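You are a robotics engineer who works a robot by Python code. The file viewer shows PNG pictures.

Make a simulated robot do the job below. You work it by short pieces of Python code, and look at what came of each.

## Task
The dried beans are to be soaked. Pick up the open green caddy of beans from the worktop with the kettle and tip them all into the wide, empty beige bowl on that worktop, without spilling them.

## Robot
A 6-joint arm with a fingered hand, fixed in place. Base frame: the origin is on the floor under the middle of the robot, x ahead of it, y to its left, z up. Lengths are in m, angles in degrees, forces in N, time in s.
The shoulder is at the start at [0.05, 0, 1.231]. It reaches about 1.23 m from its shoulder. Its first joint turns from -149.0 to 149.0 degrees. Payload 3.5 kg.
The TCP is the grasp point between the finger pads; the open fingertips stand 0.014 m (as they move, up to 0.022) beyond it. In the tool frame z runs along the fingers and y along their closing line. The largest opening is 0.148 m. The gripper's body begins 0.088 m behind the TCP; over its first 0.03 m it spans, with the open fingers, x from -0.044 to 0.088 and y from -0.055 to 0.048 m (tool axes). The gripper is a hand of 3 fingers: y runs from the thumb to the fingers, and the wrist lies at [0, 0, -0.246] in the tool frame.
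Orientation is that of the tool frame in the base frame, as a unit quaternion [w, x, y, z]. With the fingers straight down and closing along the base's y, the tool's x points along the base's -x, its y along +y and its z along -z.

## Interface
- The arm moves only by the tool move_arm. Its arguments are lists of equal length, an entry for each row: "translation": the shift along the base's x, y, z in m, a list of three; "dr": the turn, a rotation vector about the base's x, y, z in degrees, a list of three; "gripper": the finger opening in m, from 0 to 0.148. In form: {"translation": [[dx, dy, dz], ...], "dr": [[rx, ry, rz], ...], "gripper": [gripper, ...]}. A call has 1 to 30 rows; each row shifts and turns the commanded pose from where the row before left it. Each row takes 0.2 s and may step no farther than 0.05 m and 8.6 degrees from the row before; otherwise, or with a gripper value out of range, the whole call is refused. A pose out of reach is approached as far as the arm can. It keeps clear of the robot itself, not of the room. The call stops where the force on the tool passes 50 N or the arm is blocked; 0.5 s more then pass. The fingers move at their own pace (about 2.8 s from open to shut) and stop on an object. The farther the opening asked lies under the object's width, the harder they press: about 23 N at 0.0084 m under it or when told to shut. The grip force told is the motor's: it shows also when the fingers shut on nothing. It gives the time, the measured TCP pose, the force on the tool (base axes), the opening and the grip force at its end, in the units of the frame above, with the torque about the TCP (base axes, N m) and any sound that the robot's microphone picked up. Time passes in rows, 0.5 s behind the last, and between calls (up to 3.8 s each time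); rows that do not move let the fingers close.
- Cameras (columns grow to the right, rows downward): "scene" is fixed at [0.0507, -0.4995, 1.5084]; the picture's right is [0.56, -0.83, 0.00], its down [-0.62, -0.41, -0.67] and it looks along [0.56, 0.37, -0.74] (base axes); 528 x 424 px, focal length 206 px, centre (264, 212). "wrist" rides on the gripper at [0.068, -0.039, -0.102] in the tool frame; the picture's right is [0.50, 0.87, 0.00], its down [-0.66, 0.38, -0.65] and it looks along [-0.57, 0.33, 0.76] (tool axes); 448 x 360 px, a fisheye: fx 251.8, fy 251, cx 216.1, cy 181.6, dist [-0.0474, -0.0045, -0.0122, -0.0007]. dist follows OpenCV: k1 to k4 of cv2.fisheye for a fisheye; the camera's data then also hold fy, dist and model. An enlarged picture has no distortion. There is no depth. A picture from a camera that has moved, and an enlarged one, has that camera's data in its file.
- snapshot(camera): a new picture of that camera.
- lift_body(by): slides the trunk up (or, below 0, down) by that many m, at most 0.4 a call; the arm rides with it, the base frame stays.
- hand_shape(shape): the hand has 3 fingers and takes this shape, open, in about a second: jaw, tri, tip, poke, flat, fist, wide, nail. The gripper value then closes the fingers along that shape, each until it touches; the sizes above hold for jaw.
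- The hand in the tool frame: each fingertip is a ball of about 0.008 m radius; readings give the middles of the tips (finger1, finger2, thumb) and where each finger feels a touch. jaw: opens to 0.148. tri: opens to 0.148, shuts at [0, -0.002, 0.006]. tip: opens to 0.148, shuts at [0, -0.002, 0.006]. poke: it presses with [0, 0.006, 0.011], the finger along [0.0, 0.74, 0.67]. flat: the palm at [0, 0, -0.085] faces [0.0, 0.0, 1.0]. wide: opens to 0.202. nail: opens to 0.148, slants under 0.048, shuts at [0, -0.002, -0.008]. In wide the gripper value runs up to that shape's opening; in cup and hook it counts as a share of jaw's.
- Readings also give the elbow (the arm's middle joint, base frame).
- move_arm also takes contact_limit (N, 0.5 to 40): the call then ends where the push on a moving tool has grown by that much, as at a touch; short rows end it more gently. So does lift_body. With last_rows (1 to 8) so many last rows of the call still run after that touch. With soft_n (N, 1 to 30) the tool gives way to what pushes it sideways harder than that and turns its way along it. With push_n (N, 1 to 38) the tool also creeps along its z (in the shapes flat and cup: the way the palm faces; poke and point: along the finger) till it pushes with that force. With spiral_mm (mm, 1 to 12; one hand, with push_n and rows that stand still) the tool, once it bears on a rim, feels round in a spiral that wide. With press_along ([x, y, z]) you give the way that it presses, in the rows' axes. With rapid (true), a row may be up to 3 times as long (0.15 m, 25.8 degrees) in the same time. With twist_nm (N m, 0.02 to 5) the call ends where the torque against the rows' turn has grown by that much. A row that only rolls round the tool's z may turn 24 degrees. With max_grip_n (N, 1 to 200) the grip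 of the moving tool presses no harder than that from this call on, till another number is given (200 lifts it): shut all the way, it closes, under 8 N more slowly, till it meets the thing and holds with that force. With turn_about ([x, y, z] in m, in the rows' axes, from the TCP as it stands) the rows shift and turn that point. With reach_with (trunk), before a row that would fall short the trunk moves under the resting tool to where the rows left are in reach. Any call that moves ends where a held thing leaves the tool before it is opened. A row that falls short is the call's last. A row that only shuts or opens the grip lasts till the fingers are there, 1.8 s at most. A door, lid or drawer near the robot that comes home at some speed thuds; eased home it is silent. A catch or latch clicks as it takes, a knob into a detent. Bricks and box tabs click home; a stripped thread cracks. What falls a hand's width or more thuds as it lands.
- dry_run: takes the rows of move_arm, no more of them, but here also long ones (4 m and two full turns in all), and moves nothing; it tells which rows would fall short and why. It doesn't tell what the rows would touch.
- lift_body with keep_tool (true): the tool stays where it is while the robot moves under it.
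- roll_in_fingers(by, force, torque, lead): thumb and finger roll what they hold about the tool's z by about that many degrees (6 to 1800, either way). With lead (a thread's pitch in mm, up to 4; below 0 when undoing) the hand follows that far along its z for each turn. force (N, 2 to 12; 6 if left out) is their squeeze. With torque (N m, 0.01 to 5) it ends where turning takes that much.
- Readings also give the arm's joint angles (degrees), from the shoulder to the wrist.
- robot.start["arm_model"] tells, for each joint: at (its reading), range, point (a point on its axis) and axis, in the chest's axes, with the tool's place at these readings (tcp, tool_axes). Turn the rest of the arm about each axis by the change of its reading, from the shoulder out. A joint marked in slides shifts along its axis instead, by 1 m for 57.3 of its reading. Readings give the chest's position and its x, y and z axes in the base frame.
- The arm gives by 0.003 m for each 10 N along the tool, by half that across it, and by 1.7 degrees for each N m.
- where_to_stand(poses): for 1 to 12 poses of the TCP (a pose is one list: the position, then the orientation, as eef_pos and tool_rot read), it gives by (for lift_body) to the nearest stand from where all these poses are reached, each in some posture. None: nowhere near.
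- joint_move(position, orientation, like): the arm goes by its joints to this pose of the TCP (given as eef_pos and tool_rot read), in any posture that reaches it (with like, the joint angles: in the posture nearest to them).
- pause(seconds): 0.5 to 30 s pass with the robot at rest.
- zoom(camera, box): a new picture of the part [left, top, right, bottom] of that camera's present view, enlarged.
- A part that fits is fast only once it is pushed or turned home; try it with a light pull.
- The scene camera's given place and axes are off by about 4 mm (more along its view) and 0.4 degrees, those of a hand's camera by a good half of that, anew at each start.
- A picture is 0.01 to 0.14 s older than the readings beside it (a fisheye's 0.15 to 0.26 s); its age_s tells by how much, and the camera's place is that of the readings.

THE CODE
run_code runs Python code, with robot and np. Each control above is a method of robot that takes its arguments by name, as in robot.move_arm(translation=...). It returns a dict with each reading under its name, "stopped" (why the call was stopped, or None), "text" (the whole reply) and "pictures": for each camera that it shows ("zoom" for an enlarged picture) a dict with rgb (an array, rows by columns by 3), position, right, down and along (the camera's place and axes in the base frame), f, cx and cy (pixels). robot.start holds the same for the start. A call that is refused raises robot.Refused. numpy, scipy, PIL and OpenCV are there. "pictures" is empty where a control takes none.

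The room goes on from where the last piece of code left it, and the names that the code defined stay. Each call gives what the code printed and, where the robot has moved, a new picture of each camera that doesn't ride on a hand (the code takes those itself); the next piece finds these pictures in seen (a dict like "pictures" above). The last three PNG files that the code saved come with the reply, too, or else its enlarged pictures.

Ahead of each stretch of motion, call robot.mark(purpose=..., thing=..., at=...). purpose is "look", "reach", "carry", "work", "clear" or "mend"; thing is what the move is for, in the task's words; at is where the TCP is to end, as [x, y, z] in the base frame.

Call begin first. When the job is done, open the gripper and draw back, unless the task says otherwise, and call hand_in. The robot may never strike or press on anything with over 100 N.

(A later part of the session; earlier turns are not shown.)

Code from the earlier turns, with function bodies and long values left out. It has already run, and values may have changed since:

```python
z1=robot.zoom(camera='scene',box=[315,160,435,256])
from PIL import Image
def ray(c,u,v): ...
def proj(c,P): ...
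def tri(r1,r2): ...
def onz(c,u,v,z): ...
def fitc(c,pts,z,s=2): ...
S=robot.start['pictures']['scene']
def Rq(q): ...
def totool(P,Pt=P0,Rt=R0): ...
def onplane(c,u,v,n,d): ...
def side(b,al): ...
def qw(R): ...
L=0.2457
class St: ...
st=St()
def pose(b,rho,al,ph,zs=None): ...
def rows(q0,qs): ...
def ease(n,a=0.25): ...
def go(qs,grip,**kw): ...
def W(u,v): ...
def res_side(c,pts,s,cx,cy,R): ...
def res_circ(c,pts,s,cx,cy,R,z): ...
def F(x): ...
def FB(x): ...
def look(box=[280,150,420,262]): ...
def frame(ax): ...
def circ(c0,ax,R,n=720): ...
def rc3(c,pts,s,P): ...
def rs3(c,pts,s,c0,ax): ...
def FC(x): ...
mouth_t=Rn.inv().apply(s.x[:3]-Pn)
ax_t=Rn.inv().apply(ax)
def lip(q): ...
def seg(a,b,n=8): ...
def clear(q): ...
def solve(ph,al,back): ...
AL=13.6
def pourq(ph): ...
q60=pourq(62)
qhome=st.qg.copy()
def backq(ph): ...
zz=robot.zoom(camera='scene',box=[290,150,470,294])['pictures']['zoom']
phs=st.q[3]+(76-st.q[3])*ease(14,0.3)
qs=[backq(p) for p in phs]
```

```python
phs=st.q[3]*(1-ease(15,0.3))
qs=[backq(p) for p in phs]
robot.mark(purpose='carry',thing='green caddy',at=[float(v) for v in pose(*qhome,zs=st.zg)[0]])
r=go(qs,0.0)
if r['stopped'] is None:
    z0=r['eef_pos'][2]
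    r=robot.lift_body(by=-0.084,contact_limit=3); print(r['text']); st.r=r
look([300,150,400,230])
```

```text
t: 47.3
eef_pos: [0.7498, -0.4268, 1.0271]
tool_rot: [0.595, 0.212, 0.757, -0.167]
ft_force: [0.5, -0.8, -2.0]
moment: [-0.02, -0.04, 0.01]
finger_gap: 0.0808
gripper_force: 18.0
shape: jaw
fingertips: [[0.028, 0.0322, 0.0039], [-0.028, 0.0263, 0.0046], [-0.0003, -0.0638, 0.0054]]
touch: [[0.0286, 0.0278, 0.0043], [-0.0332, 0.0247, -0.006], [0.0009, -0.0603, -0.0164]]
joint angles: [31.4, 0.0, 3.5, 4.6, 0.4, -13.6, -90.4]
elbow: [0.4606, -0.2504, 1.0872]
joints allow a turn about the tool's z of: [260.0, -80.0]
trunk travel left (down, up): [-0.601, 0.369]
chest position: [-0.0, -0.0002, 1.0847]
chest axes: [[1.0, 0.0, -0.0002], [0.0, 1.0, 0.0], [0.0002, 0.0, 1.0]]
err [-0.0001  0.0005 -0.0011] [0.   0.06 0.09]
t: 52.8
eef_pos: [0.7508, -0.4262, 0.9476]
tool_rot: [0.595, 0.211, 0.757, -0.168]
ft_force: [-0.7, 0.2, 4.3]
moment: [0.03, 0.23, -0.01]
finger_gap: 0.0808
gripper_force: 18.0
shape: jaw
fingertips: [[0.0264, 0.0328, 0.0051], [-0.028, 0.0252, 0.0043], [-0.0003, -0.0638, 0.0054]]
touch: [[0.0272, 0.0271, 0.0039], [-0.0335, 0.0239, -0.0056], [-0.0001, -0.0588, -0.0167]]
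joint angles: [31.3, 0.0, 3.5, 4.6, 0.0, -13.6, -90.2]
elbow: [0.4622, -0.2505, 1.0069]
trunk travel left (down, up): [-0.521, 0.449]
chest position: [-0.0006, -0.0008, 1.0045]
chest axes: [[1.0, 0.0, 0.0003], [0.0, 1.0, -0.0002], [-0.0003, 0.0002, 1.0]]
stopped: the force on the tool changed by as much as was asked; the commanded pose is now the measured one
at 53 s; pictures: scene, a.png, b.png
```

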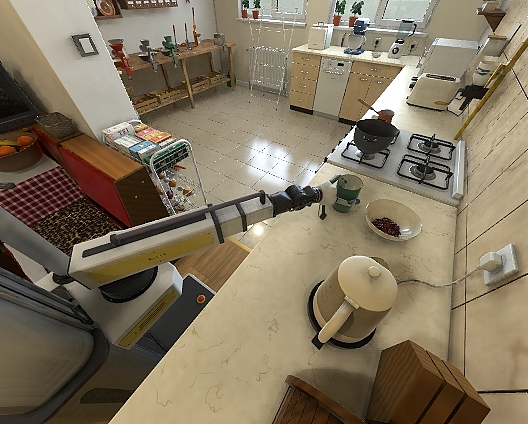

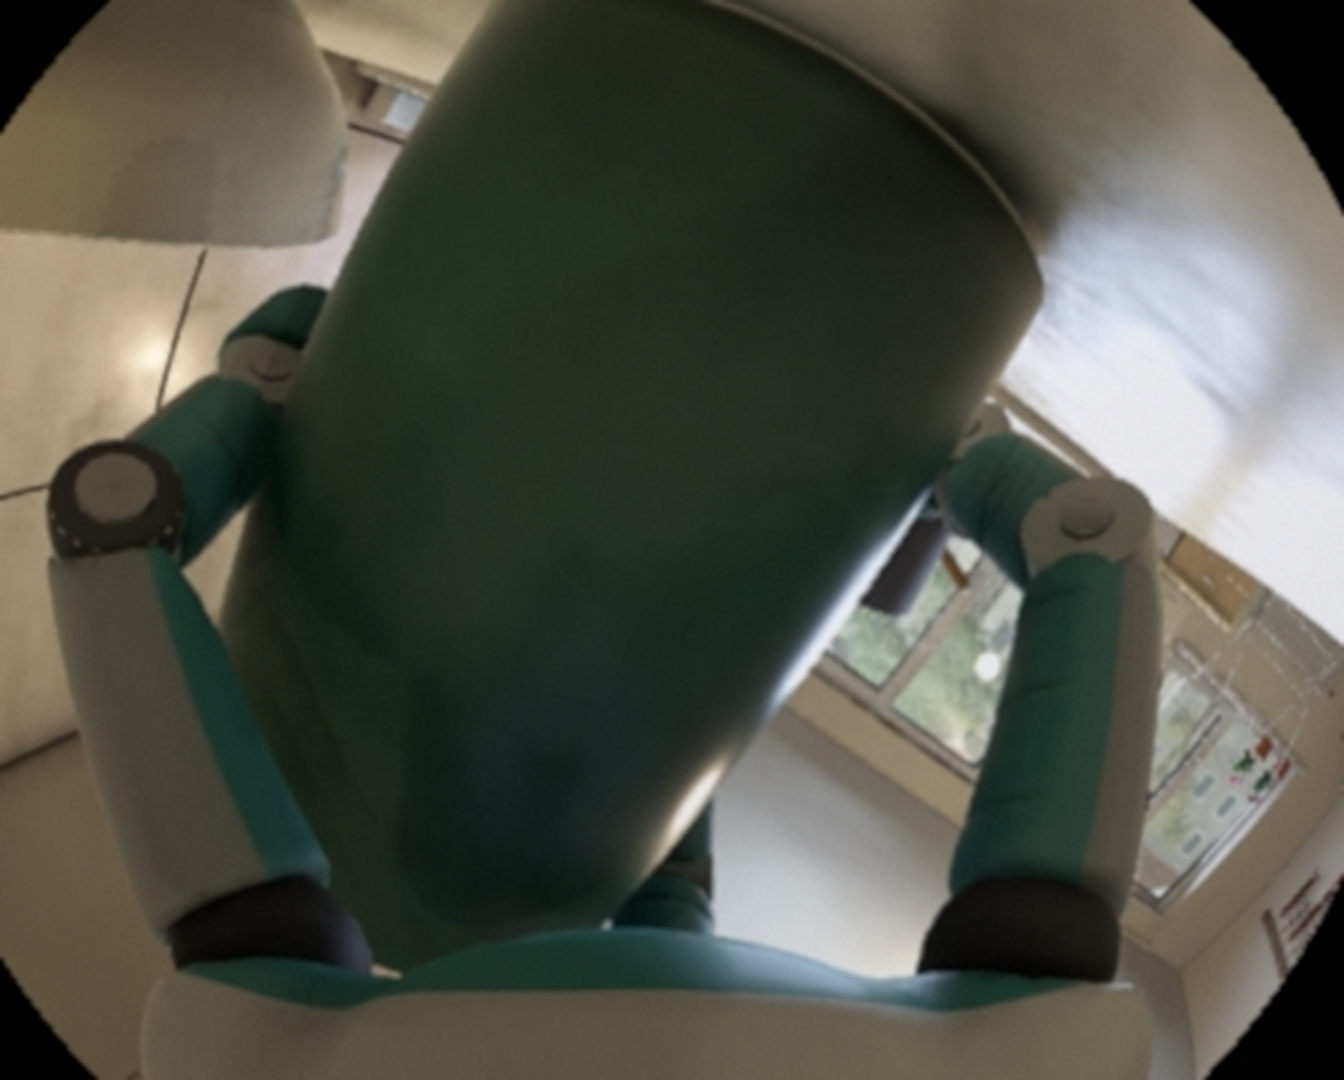

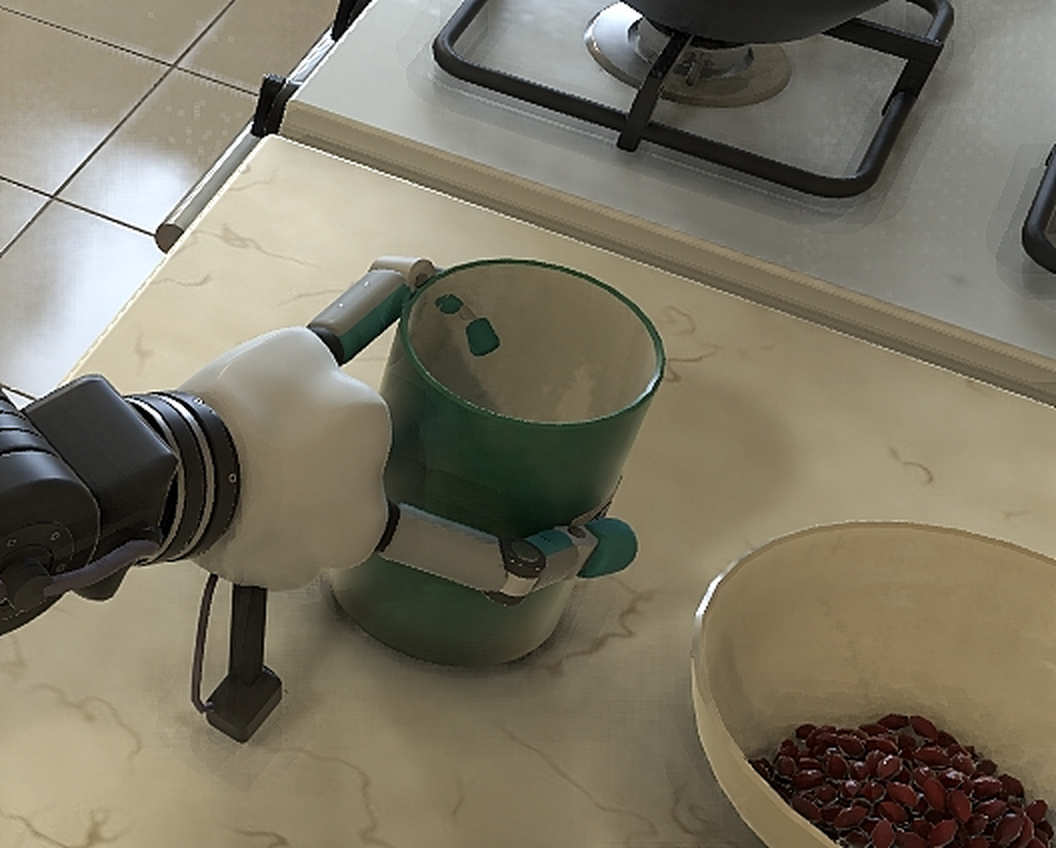

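```python
st.zs=1.005
q0=st.q.copy()
qs=[];gs=[]
for dal,g in ((0,0.124),(-0.5,0.130),(-1.6,0.134),(-2.9,0.139),(-4.0,0.145),(-4.6,0.148),(-4.8,0.148)):
    q=q0.copy();q[2]+=dal;q[1]-=L*(np.cos(np.radians(q[2]))-np.cos(np.radians(q0[2])));qs.append(q);gs.append(g)
q1=qs[-1].copy();q2=q1.copy();q2[1]=0.462;q2[2]=7
for s_ in ease(9,0.4): qs.append(q1+(q2-q1)*s_);gs.append(0.148)
robot.mark(purpose='clear',thing='green caddy',at=[float(v) for v in pose(*q2,zs=st.zs+0.12)[0]])
r=go(qs,gs)
if r['stopped'] is None and r['gripper_force']<1:
    r=robot.lift_body(by=0.12); print(r['text']); st.zs+=0.12
za1=robot.zoom(camera='scene',box=[300,145,470,281])['pictures']['zoom']
Image.fromarray(za1['rgb']).resize((1056,848),Image.LANCZOS).save('a.png')
za2=robot.zoom(camera='scene',box=[315,160,435,256])['pictures']['zoom']
Image.fromarray(np.hstack([z1['pictures']['zoom']['rgb'],za2['rgb']])).resize((1584,636),Image.LANCZOS).save('b.png')
Image.fromarray(robot.snapshot(camera='scene')['pictures']['scene']['rgb']).resize((1584,1272),Image.LANCZOS).save('c.png')
```

```text
t: 58.4
eef_pos: [0.6531, -0.3675, 0.9756]
tool_rot: [0.637, 0.202, 0.723, -0.178]
ft_force: [-0.3, -0.2, -0.3]
moment: [-0.02, -0.03, 0.05]
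finger_gap: 0.1463
gripper_force: 0.0
shape: jaw
fingertips: [[0.0714, 0.0408, 0.0057], [-0.0708, 0.0412, 0.0061], [-0.0005, -0.0816, 0.0068]]
joint angles: [31.4, 0.0, 0.1, 1.2, 0.4, -7.2, -90.4]
elbow: [0.3596, -0.1903, 1.005]
joints allow a turn about the tool's z of: [260.0, -80.0]
trunk travel left (down, up): [-0.52, 0.45]
chest position: [-0.0013, 0.0003, 1.0061]
chest axes: [[1.0, 0.0, 0.0], [0.0, 1.0, 0.0], [0.0, 0.0, 1.0]]
err [0.0006 0.0003 0.0005] [0.12 0.2  0.18]
t: 60.3
eef_pos: [0.6534, -0.3674, 1.0959]
tool_rot: [0.639, 0.202, 0.72, -0.179]
ft_force: [0.1, -0.1, -0.2]
moment: [0.0, 0.0, 0.01]
finger_gap: 0.1463
gripper_force: 0.0
shape: jaw
fingertips: [[0.0714, 0.0408, 0.0057], [-0.0708, 0.0412, 0.0061], [-0.0005, -0.0816, 0.0068]]
joint angles: [31.4, 0.0, 0.1, 1.2, 0.6, -6.9, -90.6]
elbow: [0.3604, -0.1892, 1.1257]
trunk travel left (down, up): [-0.64, 0.33]
chest position: [-0.0002, 0.0013, 1.1256]
chest axes: [[1.0, 0.0, 0.0], [0.0, 1.0, 0.0], [0.0, 0.0, 1.0]]
at 60 s; pictures: scene, a.png, b.png, c.png
```

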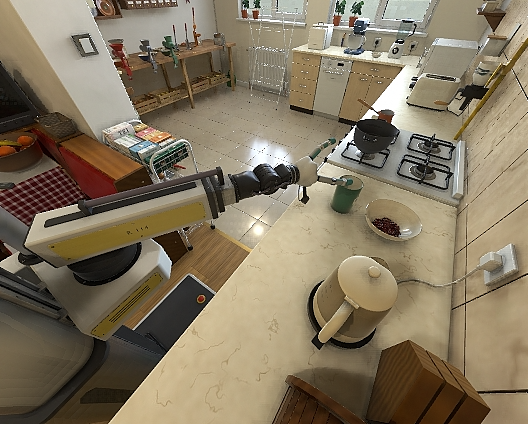

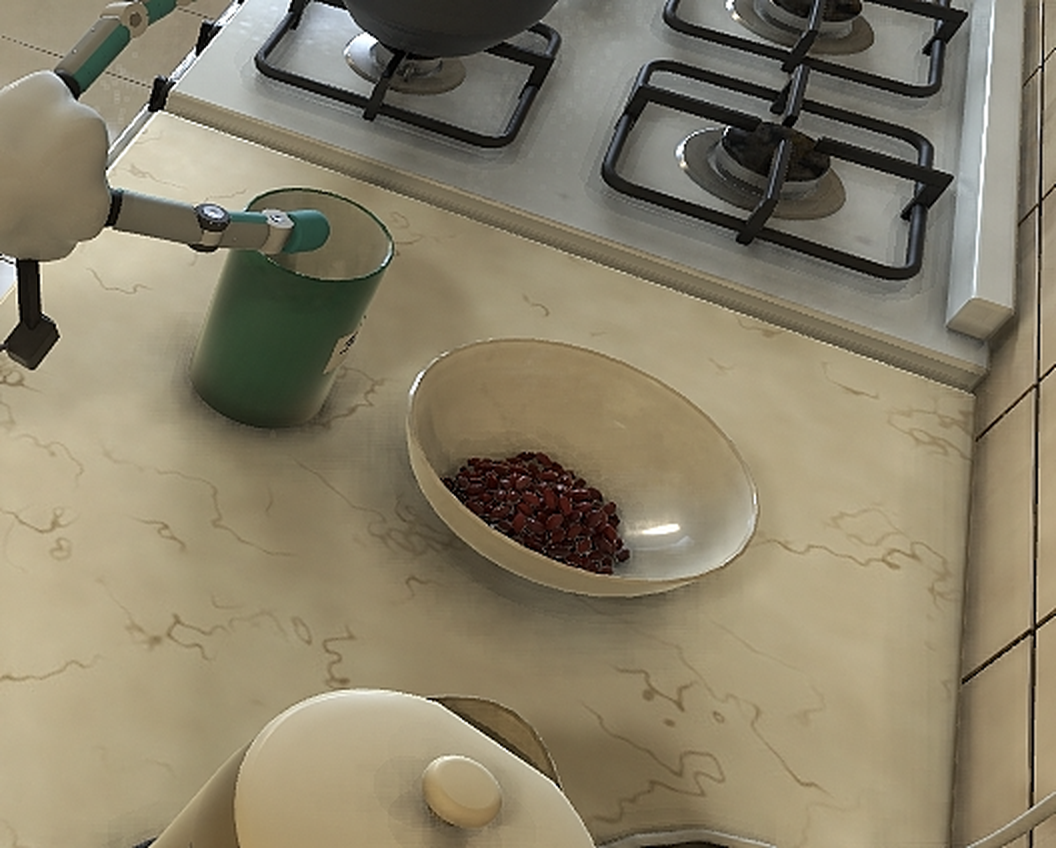

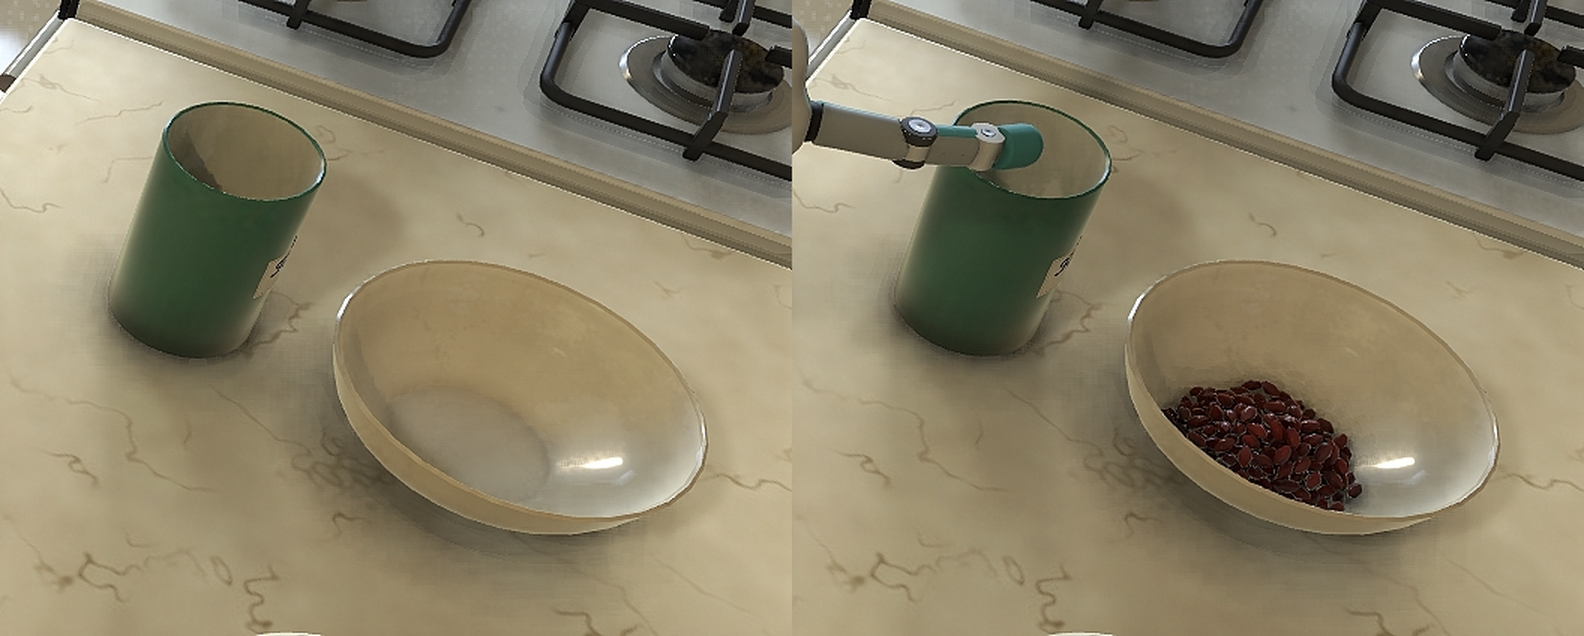

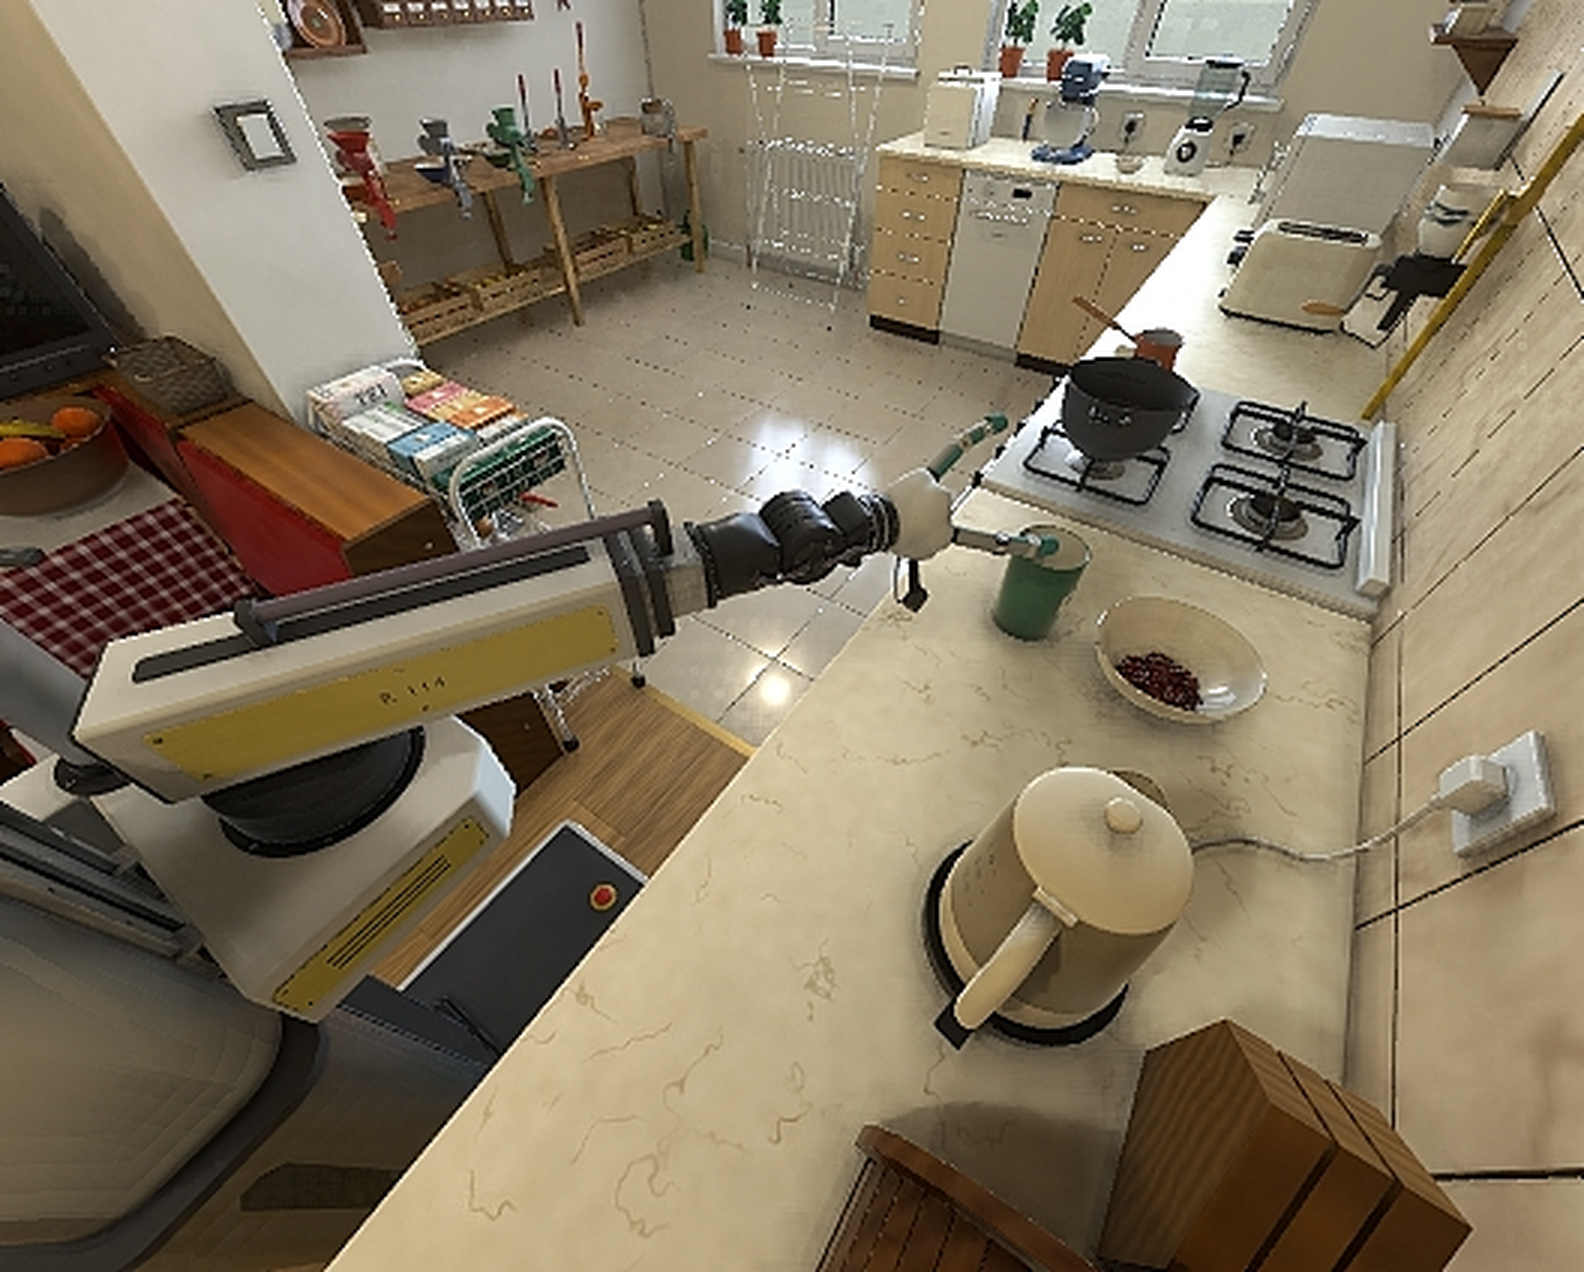

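Request:
hand_in()

```text
Handed in.
```

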